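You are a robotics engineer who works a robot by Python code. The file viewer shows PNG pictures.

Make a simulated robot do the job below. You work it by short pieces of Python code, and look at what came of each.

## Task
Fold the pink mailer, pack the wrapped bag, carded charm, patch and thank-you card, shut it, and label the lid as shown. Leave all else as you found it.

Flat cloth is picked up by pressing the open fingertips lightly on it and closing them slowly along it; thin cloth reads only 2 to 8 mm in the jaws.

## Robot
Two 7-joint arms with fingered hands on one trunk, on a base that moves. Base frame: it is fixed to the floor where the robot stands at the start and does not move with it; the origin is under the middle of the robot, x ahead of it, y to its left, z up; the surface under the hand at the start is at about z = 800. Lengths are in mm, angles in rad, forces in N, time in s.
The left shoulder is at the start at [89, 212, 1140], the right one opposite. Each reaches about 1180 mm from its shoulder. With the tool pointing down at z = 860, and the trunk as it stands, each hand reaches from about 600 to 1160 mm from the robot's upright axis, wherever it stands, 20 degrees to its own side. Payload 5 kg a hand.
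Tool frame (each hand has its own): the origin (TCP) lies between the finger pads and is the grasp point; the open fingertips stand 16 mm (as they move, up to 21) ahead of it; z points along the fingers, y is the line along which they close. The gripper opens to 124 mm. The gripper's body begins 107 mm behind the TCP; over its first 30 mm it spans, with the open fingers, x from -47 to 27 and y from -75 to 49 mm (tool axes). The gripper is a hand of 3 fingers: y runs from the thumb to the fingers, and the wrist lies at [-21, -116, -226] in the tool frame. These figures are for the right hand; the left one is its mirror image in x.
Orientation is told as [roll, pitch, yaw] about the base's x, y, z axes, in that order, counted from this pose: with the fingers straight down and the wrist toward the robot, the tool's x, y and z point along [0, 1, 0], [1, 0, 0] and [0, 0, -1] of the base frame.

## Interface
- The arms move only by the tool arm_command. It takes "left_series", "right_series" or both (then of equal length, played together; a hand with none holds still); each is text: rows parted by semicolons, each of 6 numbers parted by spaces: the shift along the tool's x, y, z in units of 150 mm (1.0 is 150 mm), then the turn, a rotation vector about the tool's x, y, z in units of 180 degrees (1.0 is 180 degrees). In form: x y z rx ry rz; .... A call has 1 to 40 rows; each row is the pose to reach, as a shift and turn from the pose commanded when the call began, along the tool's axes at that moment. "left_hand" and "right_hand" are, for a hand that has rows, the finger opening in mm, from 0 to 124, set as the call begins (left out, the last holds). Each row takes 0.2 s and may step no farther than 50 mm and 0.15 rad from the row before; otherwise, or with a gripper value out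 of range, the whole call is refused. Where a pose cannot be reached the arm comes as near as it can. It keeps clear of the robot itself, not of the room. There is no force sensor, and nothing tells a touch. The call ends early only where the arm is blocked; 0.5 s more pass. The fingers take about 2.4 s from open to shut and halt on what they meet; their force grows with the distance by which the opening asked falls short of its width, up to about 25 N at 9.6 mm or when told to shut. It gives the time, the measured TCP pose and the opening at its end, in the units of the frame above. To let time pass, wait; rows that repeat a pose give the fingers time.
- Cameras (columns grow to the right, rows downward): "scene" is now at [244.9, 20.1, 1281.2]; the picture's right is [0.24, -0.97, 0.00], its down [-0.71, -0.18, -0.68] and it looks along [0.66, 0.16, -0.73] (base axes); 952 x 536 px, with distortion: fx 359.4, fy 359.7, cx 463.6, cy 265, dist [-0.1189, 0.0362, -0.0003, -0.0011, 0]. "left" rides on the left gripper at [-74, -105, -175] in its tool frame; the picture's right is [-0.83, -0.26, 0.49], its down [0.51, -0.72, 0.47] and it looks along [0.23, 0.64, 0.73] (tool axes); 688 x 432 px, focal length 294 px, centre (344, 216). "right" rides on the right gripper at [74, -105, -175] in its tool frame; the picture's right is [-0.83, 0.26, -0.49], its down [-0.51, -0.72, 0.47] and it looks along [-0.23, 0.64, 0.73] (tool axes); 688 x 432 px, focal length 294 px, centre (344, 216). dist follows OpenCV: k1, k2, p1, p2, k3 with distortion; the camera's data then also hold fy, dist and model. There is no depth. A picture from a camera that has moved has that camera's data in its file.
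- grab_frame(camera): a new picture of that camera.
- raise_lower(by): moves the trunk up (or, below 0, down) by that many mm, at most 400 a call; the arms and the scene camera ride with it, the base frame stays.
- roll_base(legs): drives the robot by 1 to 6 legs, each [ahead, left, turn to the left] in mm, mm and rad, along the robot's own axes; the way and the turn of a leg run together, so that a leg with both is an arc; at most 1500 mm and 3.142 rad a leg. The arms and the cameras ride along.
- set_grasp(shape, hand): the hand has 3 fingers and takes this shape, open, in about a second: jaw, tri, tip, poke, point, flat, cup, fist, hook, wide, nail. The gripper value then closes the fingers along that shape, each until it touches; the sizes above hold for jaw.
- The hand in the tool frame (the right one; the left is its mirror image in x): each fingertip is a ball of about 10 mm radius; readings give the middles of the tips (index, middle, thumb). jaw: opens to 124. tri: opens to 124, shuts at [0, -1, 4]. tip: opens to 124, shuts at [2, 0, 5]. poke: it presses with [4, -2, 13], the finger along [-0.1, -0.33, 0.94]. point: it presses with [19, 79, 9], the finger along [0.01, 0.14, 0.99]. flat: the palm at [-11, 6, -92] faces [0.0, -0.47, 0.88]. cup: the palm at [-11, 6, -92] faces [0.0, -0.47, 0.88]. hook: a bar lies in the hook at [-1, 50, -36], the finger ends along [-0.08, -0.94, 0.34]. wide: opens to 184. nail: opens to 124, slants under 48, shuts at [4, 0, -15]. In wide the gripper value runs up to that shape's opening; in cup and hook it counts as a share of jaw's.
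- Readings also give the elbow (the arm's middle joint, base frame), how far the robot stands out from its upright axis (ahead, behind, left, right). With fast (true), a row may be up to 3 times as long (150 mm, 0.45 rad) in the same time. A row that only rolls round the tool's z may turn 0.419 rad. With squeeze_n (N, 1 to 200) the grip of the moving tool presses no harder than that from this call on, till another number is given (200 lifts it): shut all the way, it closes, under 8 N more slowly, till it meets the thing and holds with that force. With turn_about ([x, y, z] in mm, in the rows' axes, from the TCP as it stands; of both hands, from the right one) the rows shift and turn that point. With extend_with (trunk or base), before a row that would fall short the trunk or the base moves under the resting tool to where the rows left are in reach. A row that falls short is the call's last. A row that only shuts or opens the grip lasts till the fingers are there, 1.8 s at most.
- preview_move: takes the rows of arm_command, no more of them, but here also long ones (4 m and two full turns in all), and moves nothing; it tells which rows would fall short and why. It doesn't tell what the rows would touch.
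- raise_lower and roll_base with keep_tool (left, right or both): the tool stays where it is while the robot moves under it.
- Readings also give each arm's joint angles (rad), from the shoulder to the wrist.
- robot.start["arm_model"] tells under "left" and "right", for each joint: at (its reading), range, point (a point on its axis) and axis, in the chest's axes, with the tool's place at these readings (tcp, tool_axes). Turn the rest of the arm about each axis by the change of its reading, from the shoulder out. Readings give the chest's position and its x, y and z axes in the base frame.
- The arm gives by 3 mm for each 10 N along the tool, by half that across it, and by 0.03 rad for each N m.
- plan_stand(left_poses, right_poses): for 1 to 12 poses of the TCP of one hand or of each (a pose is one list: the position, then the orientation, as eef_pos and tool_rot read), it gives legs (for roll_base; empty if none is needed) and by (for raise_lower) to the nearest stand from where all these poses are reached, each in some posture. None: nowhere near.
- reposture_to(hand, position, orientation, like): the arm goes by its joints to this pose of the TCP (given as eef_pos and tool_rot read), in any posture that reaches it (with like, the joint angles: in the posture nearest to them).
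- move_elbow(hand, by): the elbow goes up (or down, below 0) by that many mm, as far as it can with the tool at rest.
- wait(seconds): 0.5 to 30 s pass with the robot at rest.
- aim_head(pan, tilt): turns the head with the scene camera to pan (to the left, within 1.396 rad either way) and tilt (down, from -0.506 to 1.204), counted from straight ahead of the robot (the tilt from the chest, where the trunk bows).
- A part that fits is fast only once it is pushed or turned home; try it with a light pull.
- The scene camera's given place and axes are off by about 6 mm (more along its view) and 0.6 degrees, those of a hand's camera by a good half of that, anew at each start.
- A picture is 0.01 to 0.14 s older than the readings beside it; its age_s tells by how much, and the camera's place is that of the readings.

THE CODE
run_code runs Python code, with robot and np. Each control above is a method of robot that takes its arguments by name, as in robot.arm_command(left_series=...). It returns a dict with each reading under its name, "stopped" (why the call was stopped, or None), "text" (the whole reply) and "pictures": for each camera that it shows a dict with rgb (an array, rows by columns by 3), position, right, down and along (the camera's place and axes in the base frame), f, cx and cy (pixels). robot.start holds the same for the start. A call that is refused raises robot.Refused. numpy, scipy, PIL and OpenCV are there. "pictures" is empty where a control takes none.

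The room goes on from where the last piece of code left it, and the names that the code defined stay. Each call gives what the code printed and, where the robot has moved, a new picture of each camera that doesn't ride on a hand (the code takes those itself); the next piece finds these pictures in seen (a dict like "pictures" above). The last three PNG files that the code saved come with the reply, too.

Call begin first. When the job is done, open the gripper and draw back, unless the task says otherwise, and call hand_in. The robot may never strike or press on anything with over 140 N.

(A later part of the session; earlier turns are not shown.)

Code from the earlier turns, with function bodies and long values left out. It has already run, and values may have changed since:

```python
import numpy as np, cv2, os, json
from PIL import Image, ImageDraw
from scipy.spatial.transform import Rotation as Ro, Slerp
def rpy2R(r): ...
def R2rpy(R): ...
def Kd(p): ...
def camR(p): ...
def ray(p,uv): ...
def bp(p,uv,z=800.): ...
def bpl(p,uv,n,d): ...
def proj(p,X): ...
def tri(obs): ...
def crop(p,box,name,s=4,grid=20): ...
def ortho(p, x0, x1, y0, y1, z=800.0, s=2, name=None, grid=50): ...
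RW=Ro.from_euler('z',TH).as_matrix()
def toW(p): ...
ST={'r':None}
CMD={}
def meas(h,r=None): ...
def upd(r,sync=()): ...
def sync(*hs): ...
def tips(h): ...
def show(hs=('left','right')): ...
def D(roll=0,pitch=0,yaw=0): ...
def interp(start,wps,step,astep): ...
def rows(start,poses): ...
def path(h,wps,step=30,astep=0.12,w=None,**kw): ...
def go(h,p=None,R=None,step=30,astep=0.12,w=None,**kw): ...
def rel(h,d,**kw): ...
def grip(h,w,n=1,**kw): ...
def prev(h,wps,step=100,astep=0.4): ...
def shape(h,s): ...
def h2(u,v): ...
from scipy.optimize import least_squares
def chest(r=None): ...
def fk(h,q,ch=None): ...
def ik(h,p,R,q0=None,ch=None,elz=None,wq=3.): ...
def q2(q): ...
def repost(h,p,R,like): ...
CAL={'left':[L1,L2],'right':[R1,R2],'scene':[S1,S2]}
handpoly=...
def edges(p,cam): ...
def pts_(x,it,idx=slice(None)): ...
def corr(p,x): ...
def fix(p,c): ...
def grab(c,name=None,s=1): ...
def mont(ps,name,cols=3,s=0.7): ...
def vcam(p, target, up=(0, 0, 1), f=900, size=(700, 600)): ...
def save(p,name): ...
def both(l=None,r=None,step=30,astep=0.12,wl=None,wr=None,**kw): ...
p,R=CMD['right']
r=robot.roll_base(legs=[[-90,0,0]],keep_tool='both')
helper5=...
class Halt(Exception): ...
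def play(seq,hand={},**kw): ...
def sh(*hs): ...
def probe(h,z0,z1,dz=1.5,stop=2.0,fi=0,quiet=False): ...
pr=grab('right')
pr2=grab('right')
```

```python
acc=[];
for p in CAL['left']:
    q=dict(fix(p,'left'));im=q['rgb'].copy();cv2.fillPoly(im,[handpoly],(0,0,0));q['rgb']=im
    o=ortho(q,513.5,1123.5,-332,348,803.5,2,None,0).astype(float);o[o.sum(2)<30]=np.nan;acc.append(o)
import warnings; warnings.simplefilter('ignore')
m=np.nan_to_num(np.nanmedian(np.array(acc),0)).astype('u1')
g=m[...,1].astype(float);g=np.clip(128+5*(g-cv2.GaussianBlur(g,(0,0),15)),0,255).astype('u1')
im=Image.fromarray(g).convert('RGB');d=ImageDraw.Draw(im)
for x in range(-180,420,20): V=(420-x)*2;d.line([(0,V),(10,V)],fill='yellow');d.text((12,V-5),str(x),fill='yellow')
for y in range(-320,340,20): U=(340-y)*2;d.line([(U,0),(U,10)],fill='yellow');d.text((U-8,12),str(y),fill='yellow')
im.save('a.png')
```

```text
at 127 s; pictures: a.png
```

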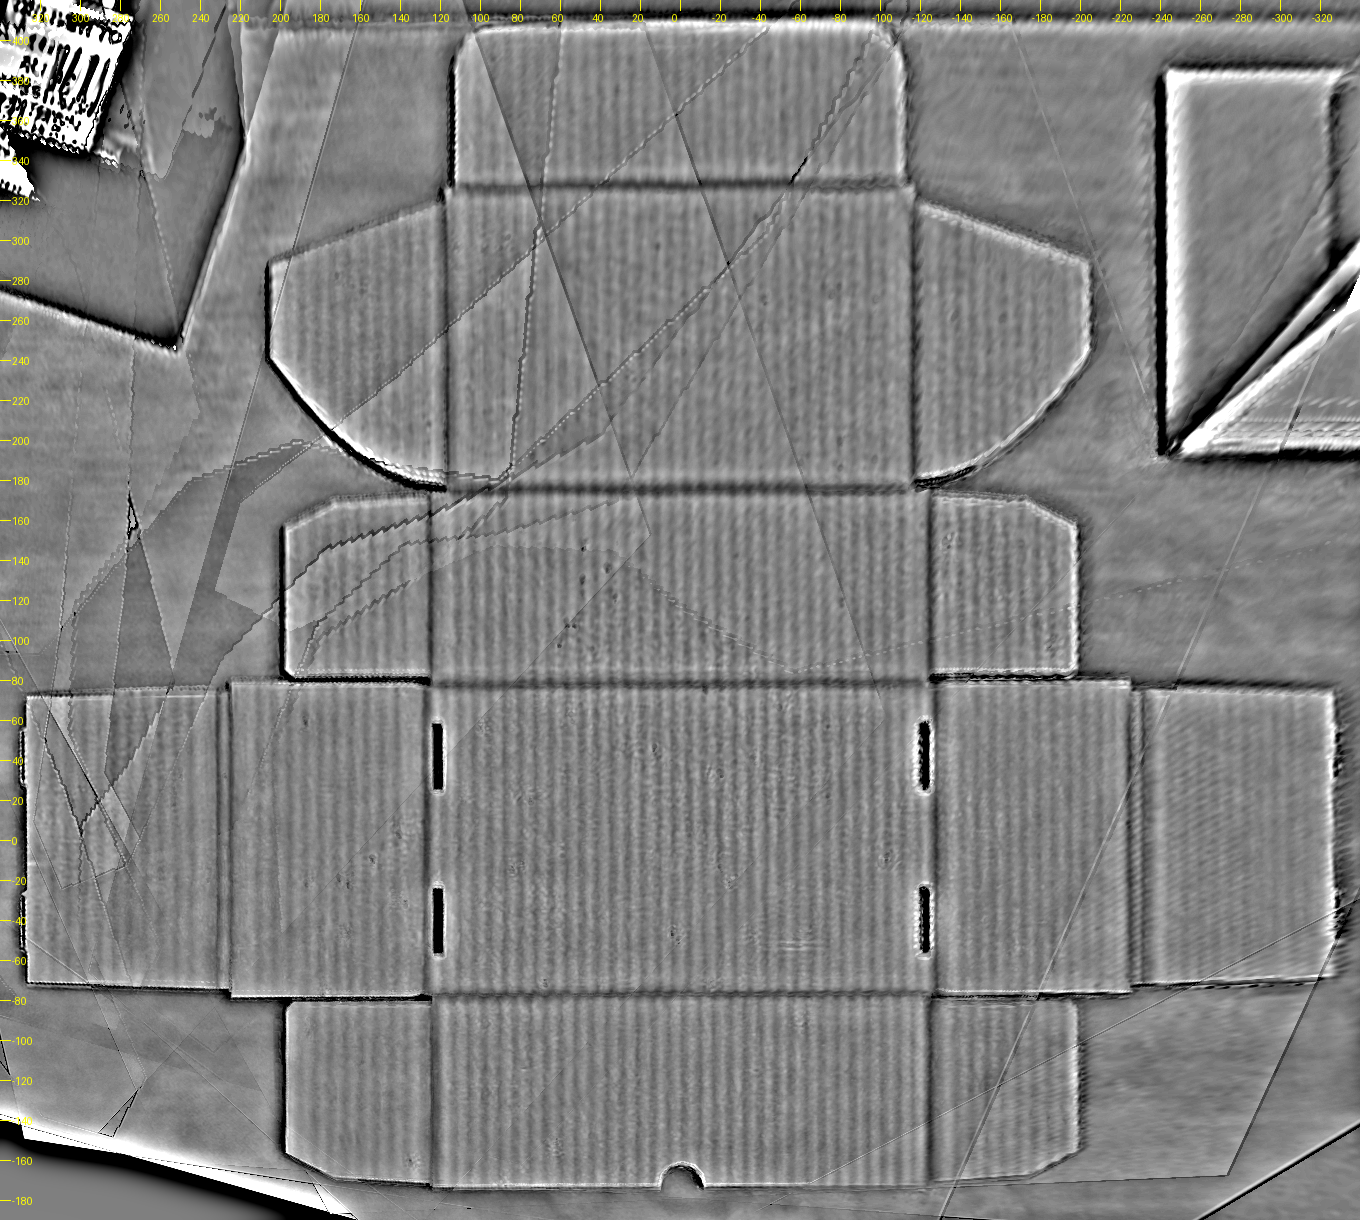

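```python
helper6=r'''
def mir(P): return [(x,-y) for x,y in P]
PAN={}  # name:(parent, hinge point, axis, polygon)
PAN['base']=(None,None,None,[(-77.5,-127.5),(-77.5,127.5),(77.5,127.5),(77.5,-127.5)])
PAN['F']=('base',(-77.5,0),(0,1,0),[(-77.5,-125),(-173.5,-125),(-173.5,-11),(-163,0),(-173.5,11),(-173.5,125),(-77.5,125)])
PAN['B']=('base',(77.5,0),(0,-1,0),[(77.5,-125),(175,-125),(175,125),(77.5,125)])
PAN['lid']=('B',(175,0),(0,-1,0),[(175,-117),(326.5,-117),(326.5,117),(175,117)])
PAN['T']=('lid',(326.5,0),(0,-1,0),[(326.5,-112.5),(388,-112),(401,-106),(406,-95),(406,95),(401,106),(388,112),(326.5,112.5)])
for n,s in (('L',1),('R',-1)):
    f=(lambda P:P) if s>0 else mir
    ear=[(81,125),(81,194),(85,198),(156.5,198),(168.5,174),(172,125)]
    PAN['eF'+n]=('F',(0,125*s),(s,0,0),f([(-x,y) for x,y in ear]))
    PAN['eB'+n]=('B',(0,125*s),(s,0,0),f([(x+.5,y) for x,y in ear]))
    PAN['S'+n]=('base',(0,127.5*s),(s,0,0),f([(-79,127.5),(-79,225),(79,225),(79,127.5)]))
    PAN['t'+n]=('S'+n,(0,225*s),(s,0,0),f([(-75,225),(-75,231.5),(75,231.5),(75,225)]))
    PAN['I'+n]=('t'+n,(0,231.5*s),(s,0,0),f([(-75,231.5),(-72,326.5),(-55,326.5),(-53,329),(-28,329),(-26,326.5),(26,326.5),(28,329),(53,329),(55,326.5),(72,326.5),(75,231.5)]))
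    PAN['W'+n]=('lid',(0,117*s),(s,0,0),f([(177,117),(182,140),(194,161),(213,183),(242,205),(288,205),(319,117)]))
BX=dict(x=703.8,y=8.,z=803.,yaw=0.2,pitch=0.,roll=0.,**{k:0. for k in PAN if k!='base'})
def panT(n,B=None):
    B=B or BX;par,hp,ax,_=PAN[n]
    if par is None: return Ro.from_euler('xyz',[B['roll'],B['pitch'],B['yaw']],degrees=True).as_matrix(),np.array([B['x'],B['y'],B['z']])
    R,t=panT(par,B);Ri=Ro.from_rotvec(np.array(ax)*np.radians(B[n])).as_matrix();h=np.array([*hp,0.])
    return R@Ri,t+R@(h-Ri@h)
def PP(n,x,y,z=0,B=None):
    R,t=panT(n,B);return R@np.array([x,y,z],float)+t
def poly(n,B=None):
    R,t=panT(n,B);P=np.array(PAN[n][3],float);return np.c_[P,np.zeros(len(P))]@R.T+t
def over(p,B=None,names=None,col=(0,80,255)):
    im=np.ascontiguousarray(p['rgb'].copy())
    for n in names or PAN:
        P=poly(n,B)
        for a,b in zip(P,np.roll(P,-1,0)):
            k=max(2,int(np.linalg.norm(a-b)/5));Q=a+(b-a)*np.linspace(0,1,k)[:,None]
            Q=Q[(Q-p['position'])@p['along']>30]
            if len(Q)<1: continue
            for u,v in proj(p,Q).reshape(-1,2):
                if 0<=u<im.shape[1] and 0<=v<im.shape[0]: cv2.circle(im,(int(u*8),int(v*8)),7,col,-1,cv2.LINE_AA,3)
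    return im
def fitpts(obs,keys,prior=0.02):
    # obs: (picture,(u,v),panel,x,y)
    x0=np.array([BX[k] for k in keys])
    def f(x):
        B=dict(BX,**dict(zip(keys,x)))
        return np.concatenate([(proj(p,PP(n,a,b,0,B))-np.array(uv))*np.linalg.norm(PP(n,a,b,0,B)-p['position'])/p['f'] for p,uv,n,a,b in obs]+[prior*(x-x0)])
    s=least_squares(f,x0);BX.update(dict(zip(keys,map(float,s.x))))
    print({k:round(BX[k],1) for k in keys},'res mm',np.linalg.norm(s.fun[:2*len(obs)].reshape(-1,2),axis=1))
def fitedge(ps,keys,names=None,ths=(12,8,5,3,3),prior=0.3):
    # align outline/crease samples with picture edges, skipping those hidden by the model itself
    names=names or list(PAN)
    sm=[]
    for n in names:
        P=np.array(PAN[n][3],float)
        for a,b in zip(P,np.roll(P,-1,0)):
            L=np.linalg.norm(a-b)
            if L<15: continue
            for t in np.arange(5,L-3,7): sm.append((n,a+(b-a)*t/L,(b-a)/L))
    nn=np.array([s[0] for s in sm]);A=np.array([[*s[1],0] for s in sm]);Dv=np.array([[*s[2],0] for s in sm])
    def W(B,A):
        X=np.zeros_like(A)
        for n in names:
            R,t=panT(n,B);k=nn==n;X[k]=A[k]@R.T+t
        return X
    SC=[]
    for p in ps:
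        im=cv2.GaussianBlur(p['rgb'].astype('f4'),(0,0),0.7);SC.append(((im[...,0]+im[...,2]-2*im[...,1])/(im[...,0]+20)*200,im[...,0]))
    x0=np.array([BX[k] for k in keys]);x=x0.copy()
    for th in ths:
        B=dict(BX,**dict(zip(keys,x)));X=W(B,A);X2=W(B,A+Dv);M=[]
        for p,(sc,red) in zip(ps,SC):
            o=p['position'];vis=(X-o)@p['along']>40
            for n in PAN:
                R,t=panT(n,B);ol=R.T@(o-t);Xl=(X-t)@R
                with np.errstate(all='ignore'): s=ol[2]/(ol[2]-Xl[:,2])
                I=ol+(Xl-ol)*s[:,None];c=np.array(PAN[n][3],'f4')
                for i in np.where((s>0)&(s<0.985)&vis&(nn!=n))[0]:
                    if cv2.pointPolygonTest(c,(float(I[i,0]),float(I[i,1])),True)>-2: vis[i]=False
            uv=proj(p,X);t=proj(p,X2)-uv;t/=np.linalg.norm(t,axis=1,keepdims=True)+1e-9;nr=np.c_[-t[:,1],t[:,0]]
            vis&=(uv[:,0]>5)&(uv[:,1]>5)&(uv[:,0]<sc.shape[1]-5)&(uv[:,1]<sc.shape[0]-5)
            ii=np.where(vis)[0]
            if not len(ii): continue
            mm=np.linalg.norm(X[ii]-o,axis=1)/p['f']
            ss=np.linspace(-1,1,41)[None]*np.maximum(th/mm,2)[:,None]
            Q=uv[ii,None]+ss[...,None]*nr[ii,None]
            g=lambda im,d:cv2.remap(im,(Q[...,0]+d*nr[ii,None,0]).astype('f4'),(Q[...,1]+d*nr[ii,None,1]).astype('f4'),cv2.INTER_LINEAR)
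            G=abs(g(sc,.8)-g(sc,-.8))+0.5*abs(g(red,.8)-g(red,-.8))
            pink=(np.maximum(g(sc,2.5)*(g(red,2.5)>110),g(sc,-2.5)*(g(red,-2.5)>110))>40)
            G=G*pink*(1-0.4*np.linspace(-1,1,41)[None]**2)
            j=G.argmax(1);k=G.max(1)>9
            M.append((p,ii[k],Q[np.arange(len(ii)),j][k],nr[ii][k],mm[k]))
        def f(x):
            X=W(dict(BX,**dict(zip(keys,x))),A)
            return np.concatenate([((proj(p,X[i]).reshape(-1,2)-q)*n).sum(1)*mm for p,i,q,n,mm in M if len(i)]+[prior*(x-x0)/3])
        s=least_squares(f,x,loss='cauchy',f_scale=max(1,th/4));x=s.x
    BX.update(dict(zip(keys,map(float,x))))
    print({k:round(BX[k],1) for k in keys},'n',len(s.fun),'med',round(float(np.median(abs(s.fun))),2))
def sview(p=None,f=1050,size=(1300,860),tgt=None):
    p=p or grab('scene');return vcam(p,tgt if tgt is not None else [BX['x']+20,BX['y'],850],f=f,size=size)
'''
open('helper6.py','w').write(helper6); exec(helper6)
ps=grab('scene');pl=grab('left')
BX['yaw']=2
fitedge([ps,pl,pr2],['x','y','yaw','F'])
save(over(sview(ps)),'a.png'); save(over(vcam(pr2,[560,-40,810],up=(1,0,0),f=700)),'b.png')
```

```text
{'x': 707.7, 'y': 6.9, 'yaw': 1.5, 'F': 0.5} n 798 med 0.78
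at 127 s; pictures: a.png, b.png
```

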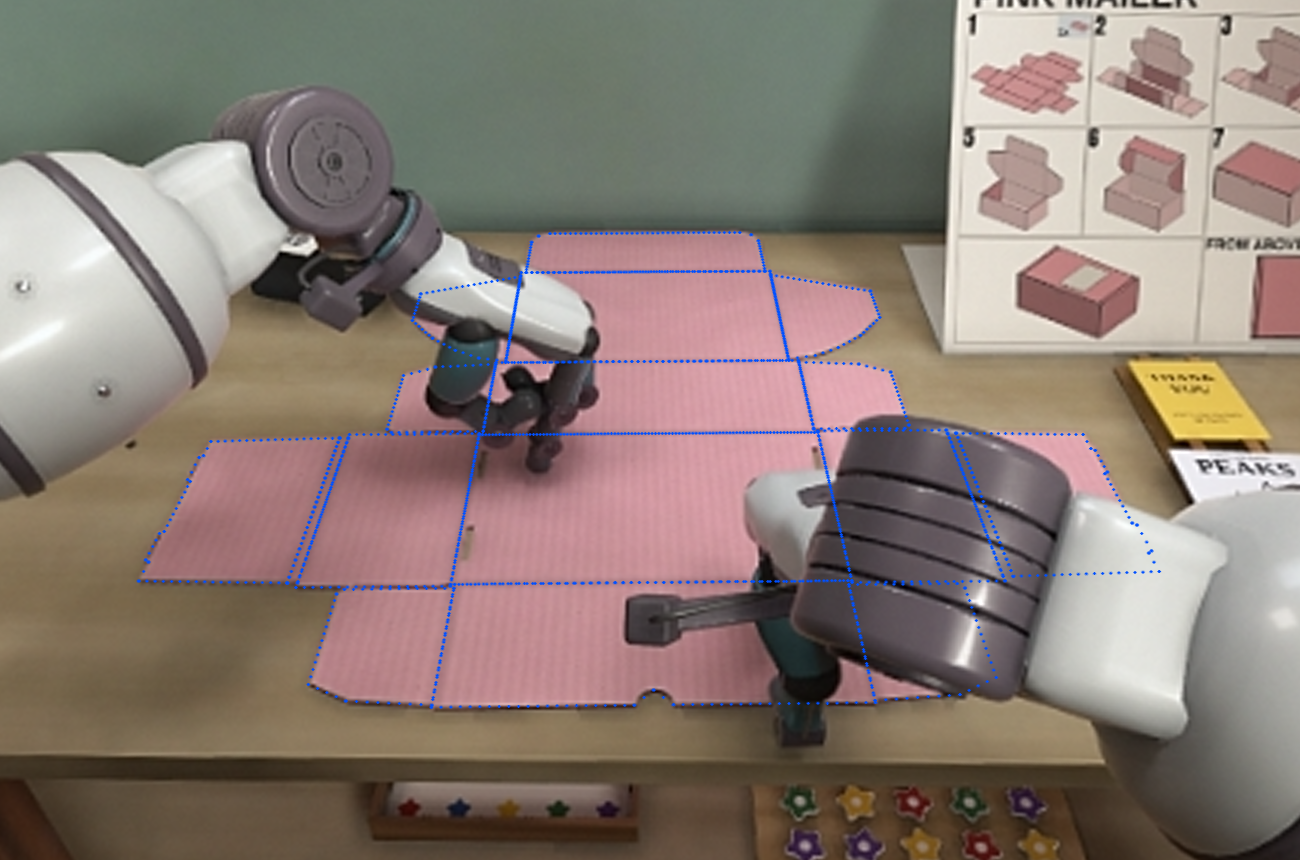

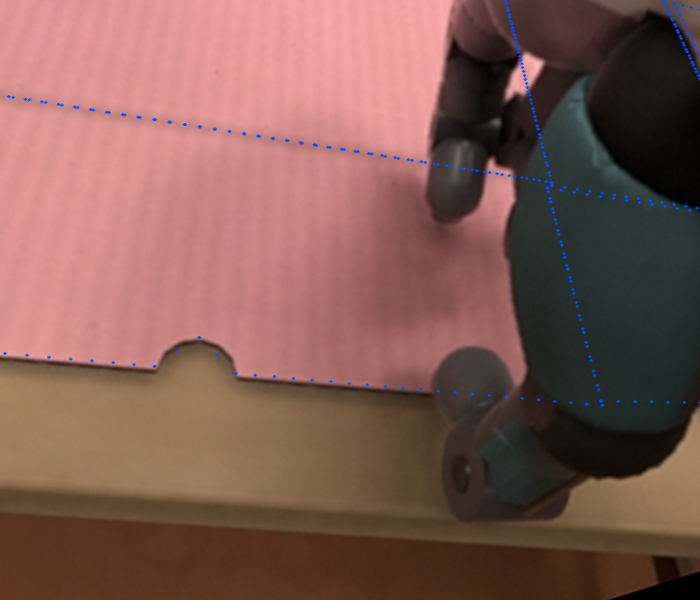

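```python
both([([740,90,880],None)],[([560,-70,900],None)])
def campose(h,cpos,target,roll=0):
    # tool pose that puts the hand camera at cpos with the free part of its picture toward target
    s=1 if h=='right' else -1
    return None
go('left',[760,200,900],D(0,-30,-75))
go('right',[640,-20,950],D(0,0,0))
go('left',[770,60,880],D(0,-40,-75),step=20); sh()
ims=[]
for w in [46,56,70,30]:
    grip('right',w,3);p=grab('left');t=tips('right');print(w,ST['r']['right_width'],ST['r']['right_fingertips'])
    v=vcam(p,meas('right')[0]+[0,0,15],f=1100,size=(700,380))
    for k in (0,2):
        u=proj(v,t[k]);cv2.circle(v['rgb'],(int(u[0]),int(u[1])),int(10*1100/np.linalg.norm(t[k]-v['position'])),(0,255,0),1)
    ims.append(v)
print(p['position'])
mont(ims,'a.png',2,1);save(p,'b.png')
```

```text
L [770.9  58.6 878.5] rpy [ -0.1 -39.5 -75.1] err [ 0.9 -1.4 -1.5] w 0.0 tips [768.3  53.8 876.5] [772.8  99.9 919.6] [753.   90.  914.8] elb [331 456 887]
R [640.4 -24.2 948.9] rpy [-0.4  0.1 -0.1] err [ 0.4 -4.2 -1.1] w 45.3 tips [673.6 -21.  964.1] [ 636.1  -36.5 1006. ] [606.5 -20.2 964.7] elb [ 401 -430  993]
46 45.3 [[3.2, 33.1, -15.3], [-12.7, -4.4, -57.0], [3.8, -34.0, -15.8]]
56 55.9 [[1.8, 37.9, -8.4], [-12.7, -4.4, -57.0], [1.6, -39.3, -9.7]]
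70 70.7 [[-0.1, 44.5, 3.5], [-12.7, -4.4, -57.0], [0.5, -45.9, 1.1]]
30 29.0 [[4.4, 25.0, -14.0], [-13.1, -2.9, -55.7], [3.2, -26.9, -16.0]]
[651.9 222.8 942.9]
at 138 s; pictures: scene, a.png, b.png
```

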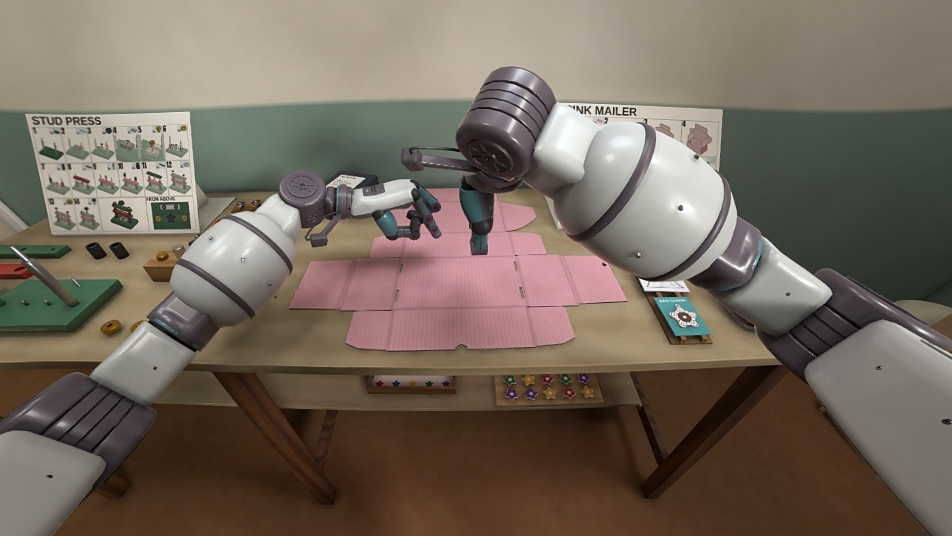

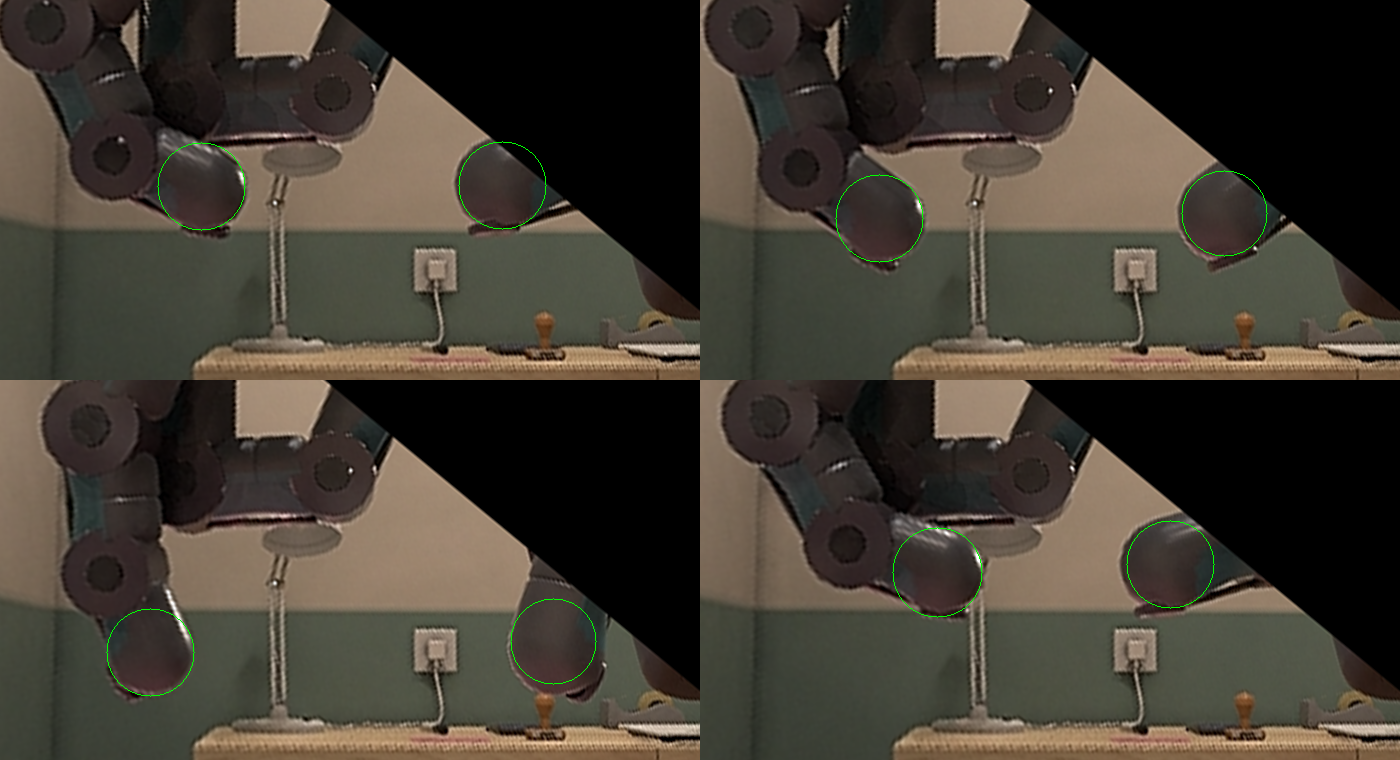

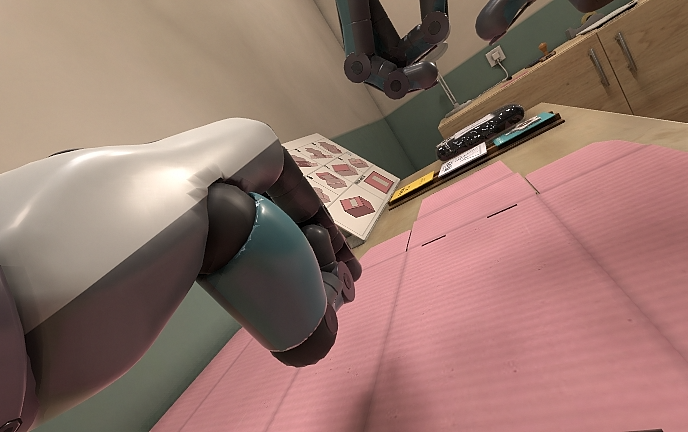

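```python
go('right',[580,-120,930],D(0,-3,0),w=52)
path('left',[([750,20,880],D(0,0,-75)),([745,-30,840],None),([745,-30,813],None)],step=20)
path('right',[([556,-35,850],None),([556,-35,812],None)],step=20); sh(); print(ST['r']['right_fingertips'])
probe('right',808,794,dz=1.5,stop=1.5,fi=2); sh('right'); print(ST['r']['right_fingertips'],PP('F',-173.5,-45))
```

```text
L [745.6 -30.2 813.2] rpy [ -0.2 -39.9 -75.2] err [ 0.6 -0.2  0.2] w 0.0 tips [742.8 -33.9 811.4] [747.5  11.3 854.1] [727.8   1.4 849.3] elb [325 417 852]
R [554.4 -39.9 809.8] rpy [-0.2 -2.8 -0. ] err [-1.6 -4.9 -2.2] w 52.0 tips [590.  -37.4 822.3] [548.8 -52.9 865.3] [516.7 -36.3 820.9] elb [ 328 -479  910]
[[2.5, 36.1, -10.8], [-13.1, -2.9, -55.7], [3.6, -37.2, -12.9]]
808.0 [555.1 -40.4 805.6] e -2.4 tip [517.4 -36.7 816.7] [  3.6 -37.2 -12.9]
806.5 [554.8 -39.  804.1] e -2.4 tip [517.1 -35.4 815.2] [  3.6 -37.2 -12.9]
805.0 [554.9 -39.6 802.8] e -2.2 tip [517.1 -35.9 813.9] [  3.6 -37.2 -12.9]
803.5 [554.  -39.3 800.8] e -2.7 tip [516.2 -35.7 811.9] [  3.6 -37.2 -12.9]
802.0 [554.1 -38.  801.8] e -0.2 tip [516.3 -34.4 812.8] [  3.6 -37.2 -12.9]
R [554.1 -38.  801.8] rpy [-0.1 -2.9  0.1] err [-1.9 -3.  -0.2] w 52.1 tips [588.7 -35.9 814.7] [548.4 -51.  857.3] [516.3 -34.4 812.8] elb [ 330 -479  910]
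[[2.0, 35.2, -11.1], [-13.1, -2.9, -55.7], [3.6, -37.2, -12.9]] [535.4 -42.6 803.8]
at 148 s; pictures: scene
```

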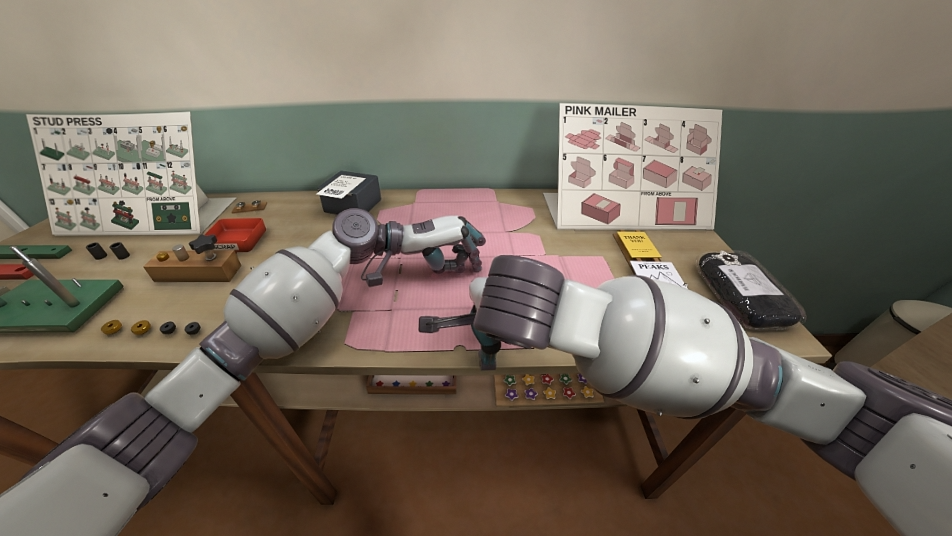

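```python
helper7=r'''
def fill(h,wps):
    out=[];p0,R0_=CMD[h]
    for p,R in wps:
        p0=np.array(p,float) if p is not None else p0;R0_=R if R is not None else R0_;out.append((p0,R0_))
    return out
def path(h,wps,step=30,astep=0.12,w=None,**kw):
    return play({h:interp(CMD[h],fill(h,wps),step,astep)},{h:w},**kw)
def both(l=None,r=None,step=30,astep=0.12,wl=None,wr=None,**kw):
    seq={h:interp(CMD[h],fill(h,w),step,astep) for h,w in (('left',l),('right',r)) if w is not None}
    return play(seq,{'left':wl,'right':wr},**kw)
def resync(h,n=4):
    # take out the drift between my book-keeping and the robot's commanded pose (free air only)
    ps=[];Rs=[]
    for i in range(n):
        grip(h,None,1);p,R=meas(h);ps.append(p);Rs.append(R)
    CMD[h]=(np.mean(ps,0),Ro.from_matrix(np.array(Rs)).mean().as_matrix())
def FT(h): return np.array(ST['r'][h+'_fingertips'])
'''
open('helper7.py','w').write(helper7); exec(helper7)
both([([745,-30,850],None),([745,-30,850],D(0,-15,-75))],[([556,-35,815],D(0,-5,0))],step=20)
resync('right');resync('left');print(CMD['right'][0],CMD['left'][0])
both([([745,-35,825],None),([745,-35,811],None)],[([556,-40,803],D(0,-4.8,0)),([556,-40,800],None)],step=10);sh();print(FT('right'))
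for x in [562,566,569,572]:
    go('right',[x,-40,800]); sh('right'); print(FT('right').tolist())
```

```text
[554.7 -38.3 812. ] [746.1 -29.6 848.9]
L [743.6 -36.1 814.2] rpy [ -0.2 -14.8 -75. ] err [-1.4 -1.1  3.2] w 0.0 tips [739.  -38.9 810.2] [750.9 -14.9 868. ] [732.5 -21.9 860.3] elb [385 416 941]
R [555.4 -40.2 801.9] rpy [-0.  -4.9  0.1] err [-0.6 -0.2  1.9] w 51.8 tips [590.3 -38.4 815.3] [547.8 -53.3 857.2] [518.5 -38.2 811.9] elb [ 323 -481  908]
[[  1.7  35.9 -10.4]
 [-13.1  -2.9 -55.7]
 [  2.  -35.9 -13.1]]
R [563.1 -38.8 801.8] rpy [ 0.  -4.8 -0.1] err [1.1 1.2 1.8] w 51.9 tips [598.  -37.2 815.2] [555.5 -51.9 857.1] [524.3 -36.5 811.5] elb [ 323 -477  909]
[[1.7, 35.9, -10.4], [-13.1, -2.9, -55.7], [2.3, -37.8, -12.9]]
R [565.2 -39.  801.9] rpy [ 0.  -4.8 -0.1] err [-0.8  1.   1.9] w 52.0 tips [600.2 -37.3 815.3] [557.7 -52.1 857.2] [526.5 -36.7 811.6] elb [ 329 -478  913]
[[1.7, 35.9, -10.4], [-13.1, -2.9, -55.7], [2.3, -37.8, -12.9]]
R [566.9 -38.8 801.8] rpy [ 0.1 -4.7  0.2] err [-2.1  1.2  1.8] w 52.3 tips [601.8 -37.  815.1] [559.5 -52.  857.1] [528.1 -35.4 812.6] elb [ 329 -478  913]
[[1.7, 35.9, -10.4], [-13.1, -2.9, -55.7], [3.6, -37.8, -13.9]]
R [571.8 -38.7 801.5] rpy [ 0.1 -4.7  0.1] err [-0.2  1.3  1.5] w 52.3 tips [606.7 -36.9 814.8] [564.3 -51.9 856.7] [534.  -35.  811.9] elb [ 330 -478  911]
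[[1.7, 35.9, -10.4], [-13.1, -2.9, -55.7], [3.8, -36.8, -13.5]]
at 157 s; pictures: scene
```

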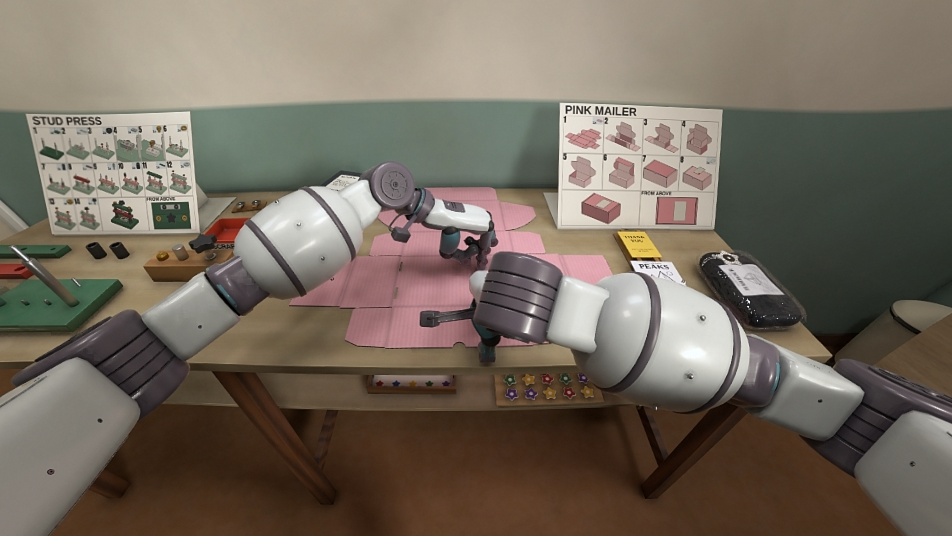

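```python
ps=grab('scene');pl=grab('left');pr=grab('right')
fitedge([ps,pl,pr],['x','y','yaw','F']); sh(); print(FT('left'),PP('F',-173.5,-45))
mont([vcam(pl,[560,-40,810],f=900),over(vcam(pr,[560,-40,810],up=(1,0,0),f=700))],'a.png',2,1)
```

```text
{'x': 713.8, 'y': 8.5, 'yaw': 0.9, 'F': -1.0} n 795 med 0.92
L [744.5 -35.2 815.3] rpy [ -0.1 -14.8 -74.9] err [-0.5 -0.2  4.3] w 0.0 tips [741.6 -40.1 811.7] [751.6 -14.  869.1] [731.9 -20.2 862.9] elb [385 415 938]
R [571.8 -38.7 801.5] rpy [ 0.1 -4.7  0.1] err [-0.2  1.3  1.5] w 52.3 tips [606.7 -36.9 814.8] [564.3 -51.9 856.7] [534.  -35.  811.9] elb [ 330 -478  911]
[[ -4.    3.    4.5]
 [ 12.3  -4.2 -56.8]
 [ -8.3  -4.9 -50.5]] [541.  -39.2 801.4]
at 157 s; pictures: a.png
```

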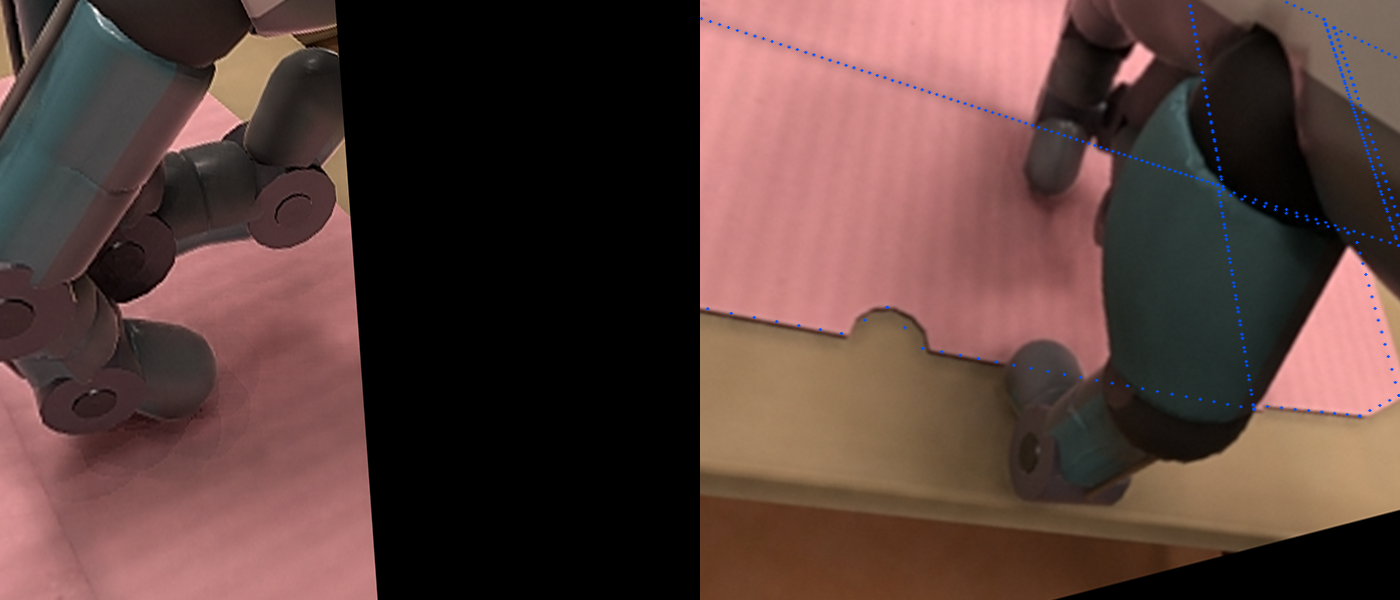

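```python
go('left',[745,-35,809])
path('right',[([573,-40,803],None),([575,-40,812],None),([576,-40,820],None)],step=3)
ps=grab('scene');pl=grab('left');pr=grab('right')
fitedge([ps,pl,pr],['x','y','yaw','F'],ths=(20,12,8,5,3)); sh(); print(FT('left'),PP('F',-173.5,-45))
mont([vcam(ps,[560,40,810],f=1300),over(vcam(pr,[560,-40,810],up=(1,0,0),f=700))],'a.png',2,1)
```

```text
{'x': 715.3, 'y': 7.4, 'yaw': 1.4, 'F': -0.4} n 784 med 0.89
L [743.8 -34.1 814.6] rpy [ -0.1 -15.1 -74.9] err [-1.2  0.9  5.6] w 0.0 tips [741.4 -39.6 810.1] [750.9 -12.8 868.3] [731.2 -19.  862.1] elb [386 416 938]
R [576.8 -39.6 820.6] rpy [-0.  -4.9 -0.2] err [0.8 0.4 0.6] w 51.8 tips [611.7 -38.  834. ] [569.2 -52.6 875.9] [541.6 -37.7 831.1] elb [ 338 -476  922]
[[ -3.8   3.3   5.6]
 [ 12.3  -4.2 -56.8]
 [ -8.3  -4.9 -50.5]] [543.  -41.8 802.3]
at 160 s; pictures: scene, a.png
```

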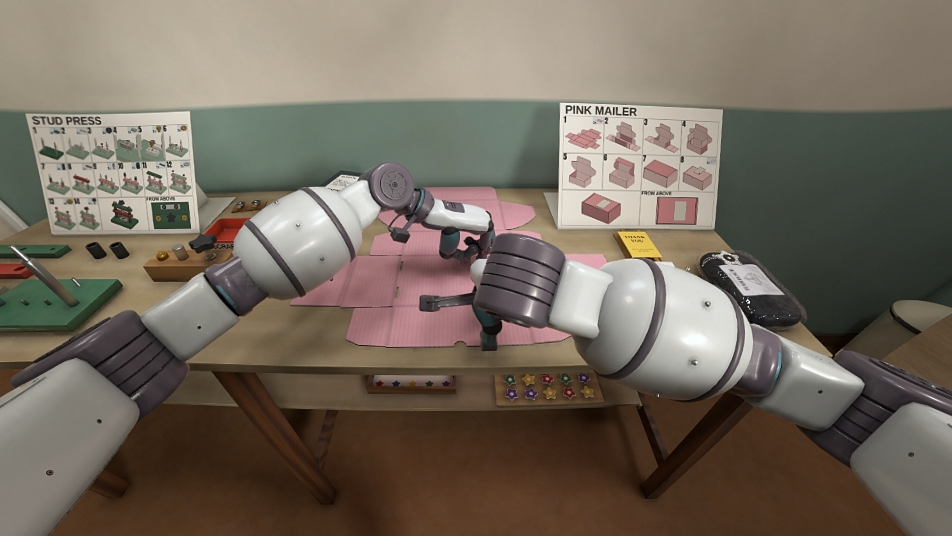

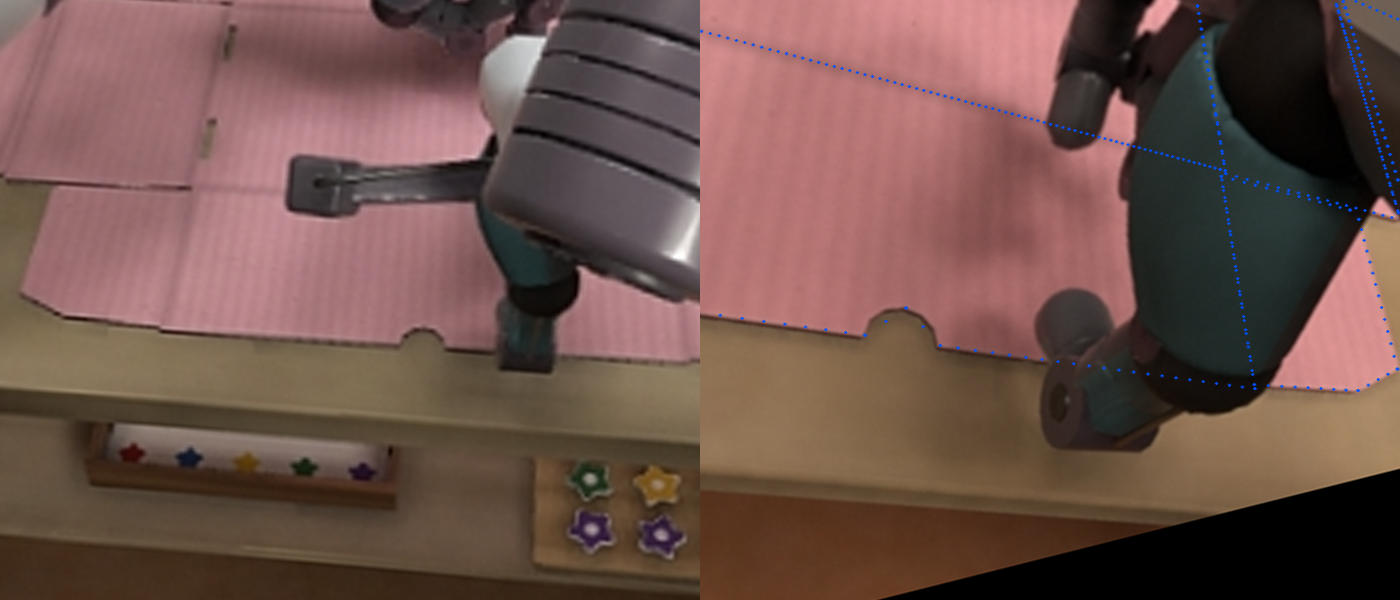

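```python
both([([745,-35,870],None),([720,30,880],D(0,0,-75))],[([576,-40,860],None),([600,-250,950],D(0,0,10))])
shape('left','jaw')
ps=grab('scene');pl=grab('left')
BX['z']=802;BX['F']=0
fitedge([ps,pl],['x','y','yaw'])
ortho(ps,440,740,-500,500,800,1.4,'a.png',grid=20)
print(FT('left'))
go('left',[715,20,826],D(0,1,-75)); probe('left',823,806,stop=1.5); sh('left')
```

```text
{'x': 716.0, 'y': 7.5, 'yaw': 1.1} n 674 med 1.12
[[ -8.1  67.2   4.8]
 [ 14.6  62.7   5.6]
 [ -0.3 -68.6   3.6]]
823.0 [714.9  20.1 821.2] e -1.8 tip [725.4 -50.6 816.8] [-8.3 71.   3.6]
821.5 [714.9  19.8 821. ] e -0.5 tip [725.4 -50.8 816.4] [-8.3 71.   3.6]
820.0 [714.3  19.3 820. ] e 0.0 tip [724.8 -51.3 815.4] [-8.3 71.   3.6]
818.5 [714.3  19.3 819.6] e 1.1 tip [724.8 -51.4 815.3] [-8.3 71.   3.6]
L [714.3  19.3 819.6] rpy [  0.2   0.5 -74.9] err [-0.7 -0.7  1.1] w 122.0 tips [724.8 -51.4 815.3] [747.2 -45.3 814.2] [695.   89.6 818.4] elb [390 441 985]
at 166 s; pictures: scene, a.png
```

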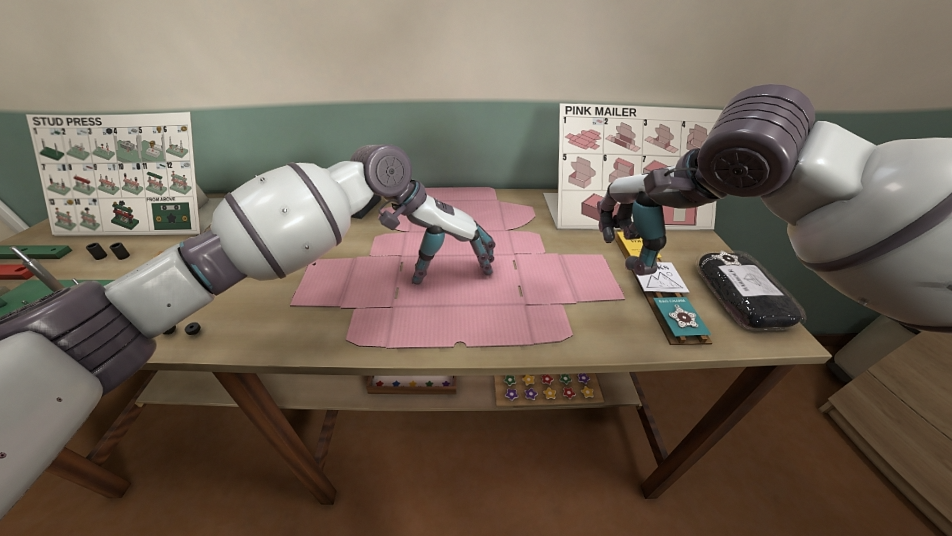

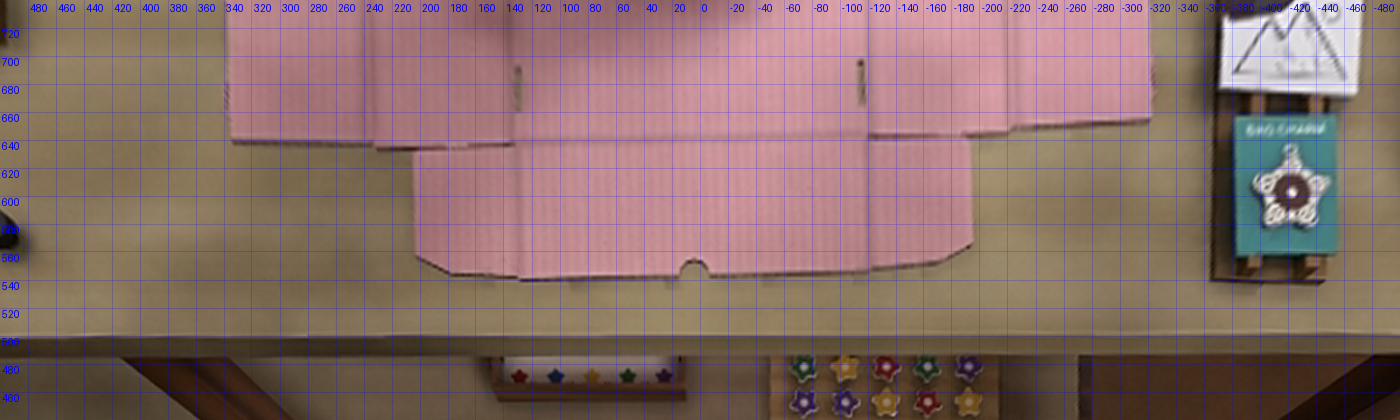

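```python
go('left',[715,20,835],D(0,-1,-75))
upd(robot.raise_lower(by=100,keep_tool='both')); show()
upd(robot.aim_head(pan=0,tilt=0.82))
resync('left',3)
go('left',[715,20,816],step=8); sh('left')
go('left',[625,20,816],D(0,-1,-76),step=10); sh('left')
ps=grab('scene');pl=grab('left')
BX['x']-=90;BX['yaw']-=1
fitedge([ps,pl],['x','y','yaw'],ths=(20,12,8,5,3))
save(over(sview(ps)),'a.png')
```

```text
left p [713.6  19.4 834.2] rpy [ -0.1  -1.1 -74.8] err [-1.4 -0.6 -0.8] [-0.1  0.1  0.2] w 122.5 elb [ 368.4  430.4 1049.9] q [1.574, 0.543, -1.189, 1.419, 1.513, -1.054, -0.607]
right p [ 602.  -248.6  949.7] rpy [-0.2  0.   9.9] err [ 2.   1.4 -0.3] [-0.2 -0.  -0.1] w 51.8 elb [ 205.3 -618.2 1105.5] q [1.436, 1.072, -0.969, 2.11, 0.906, -1.285, 0.782]
L [715.2  20.1 816.3] rpy [  0.1  -1.3 -74.9] err [0.2 0.1 0.3] w 122.5 tips [725.7 -50.7 814.3] [748.  -45.6 813.6] [696.   90.3 812.7] elb [ 368  425 1044]
L [626.6  21.  816.2] rpy [  0.6  -1.3 -76.1] err [1.6 1.  0.2] w 113.5 tips [635.6 -50.  814.1] [659.3 -45.4 812.8] [609.1  86.4 811.3] elb [ 325  480 1034]
{'x': 619.4, 'y': 5.5, 'yaw': 1.3} n 335 med 0.71
at 175 s; pictures: scene, a.png
```

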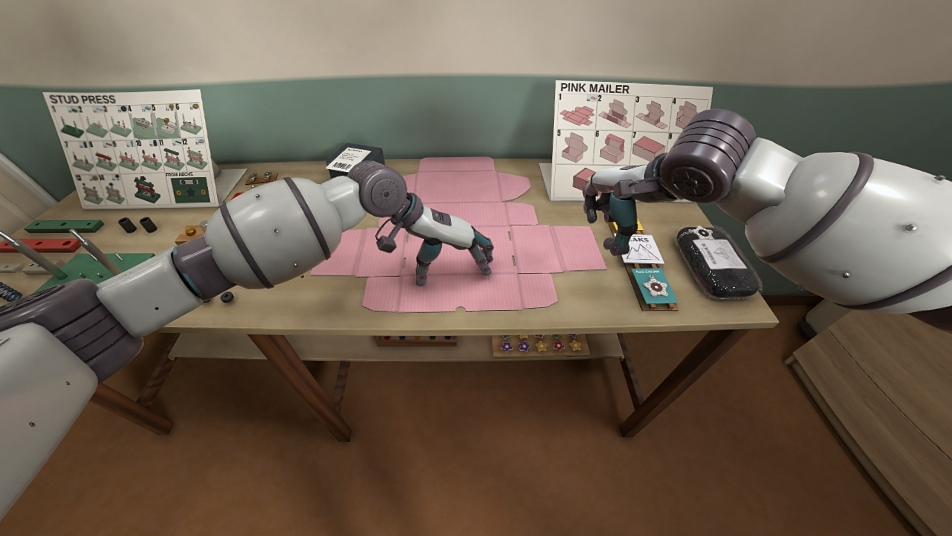

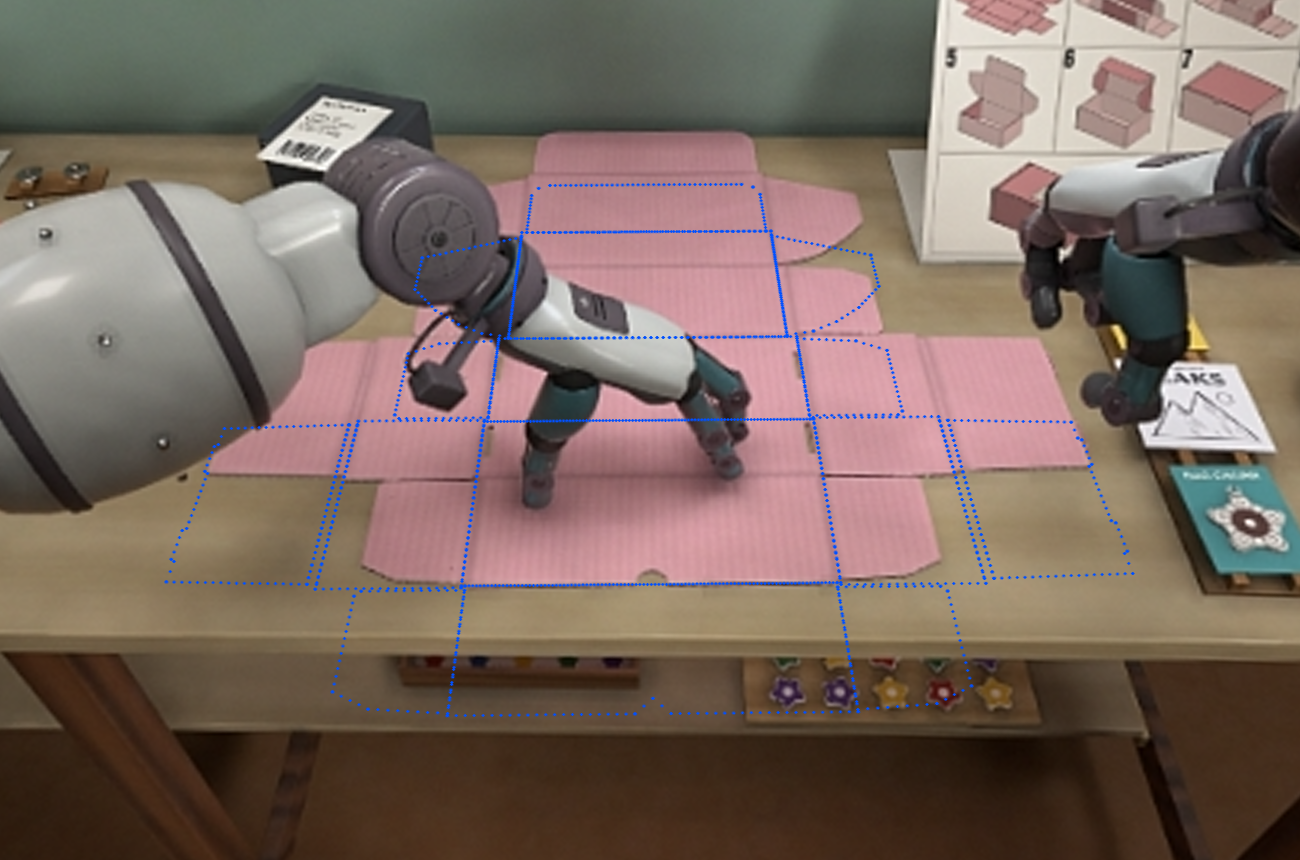

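```python
BX.update(x=716,y=7.5,yaw=1.1)
path('left',[([625,20,835],None),([725,20,835],D(0,-1,-75)),([725,20,820],None)],step=20)
probe('left',817,809,stop=3); sh('left')
z=CMD['left'][0][2]
go('left',[685,20,z],step=6); sh('left')
ps=grab('scene')
save(over(sview(ps)),'a.png')
```

```text
817.0 [726.   18.5 817.9] e 0.9 tip [736.1 -52.3 815.7] [-8.3 71.   3.6]
815.5 [725.3  19.1 816.9] e 1.4 tip [735.4 -51.7 814.7] [-8.3 71.   3.6]
814.0 [725.8  19.1 816.5] e 2.5 tip [736.1 -51.7 814.6] [-8.3 71.   3.6]
812.5 [725.8  19.5 816.3] e 3.8 tip [735.7 -51.3 814.3] [-8.3 71.   3.6]
811.0 [726.   18.6 816.8] e 5.8 tip [736.1 -52.2 814.8] [-8.3 71.   3.6]
L [726.   18.6 816.8] rpy [  0.4  -1.4 -75.2] err [ 1.  -1.4  5.8] w 113.3 tips [736.1 -52.2 814.8] [759.7 -47.9 813.9] [707.5  85.4 813.7] elb [ 369  421 1043]
L [687.3  19.9 816.7] rpy [  0.5  -1.3 -75.2] err [ 2.3 -0.1  5.7] w 112.3 tips [697.4 -51.  814.6] [720.2 -44.4 813.2] [669.1  85.6 811.4] elb [ 351  443 1041]
at 184 s; pictures: scene, a.png
```

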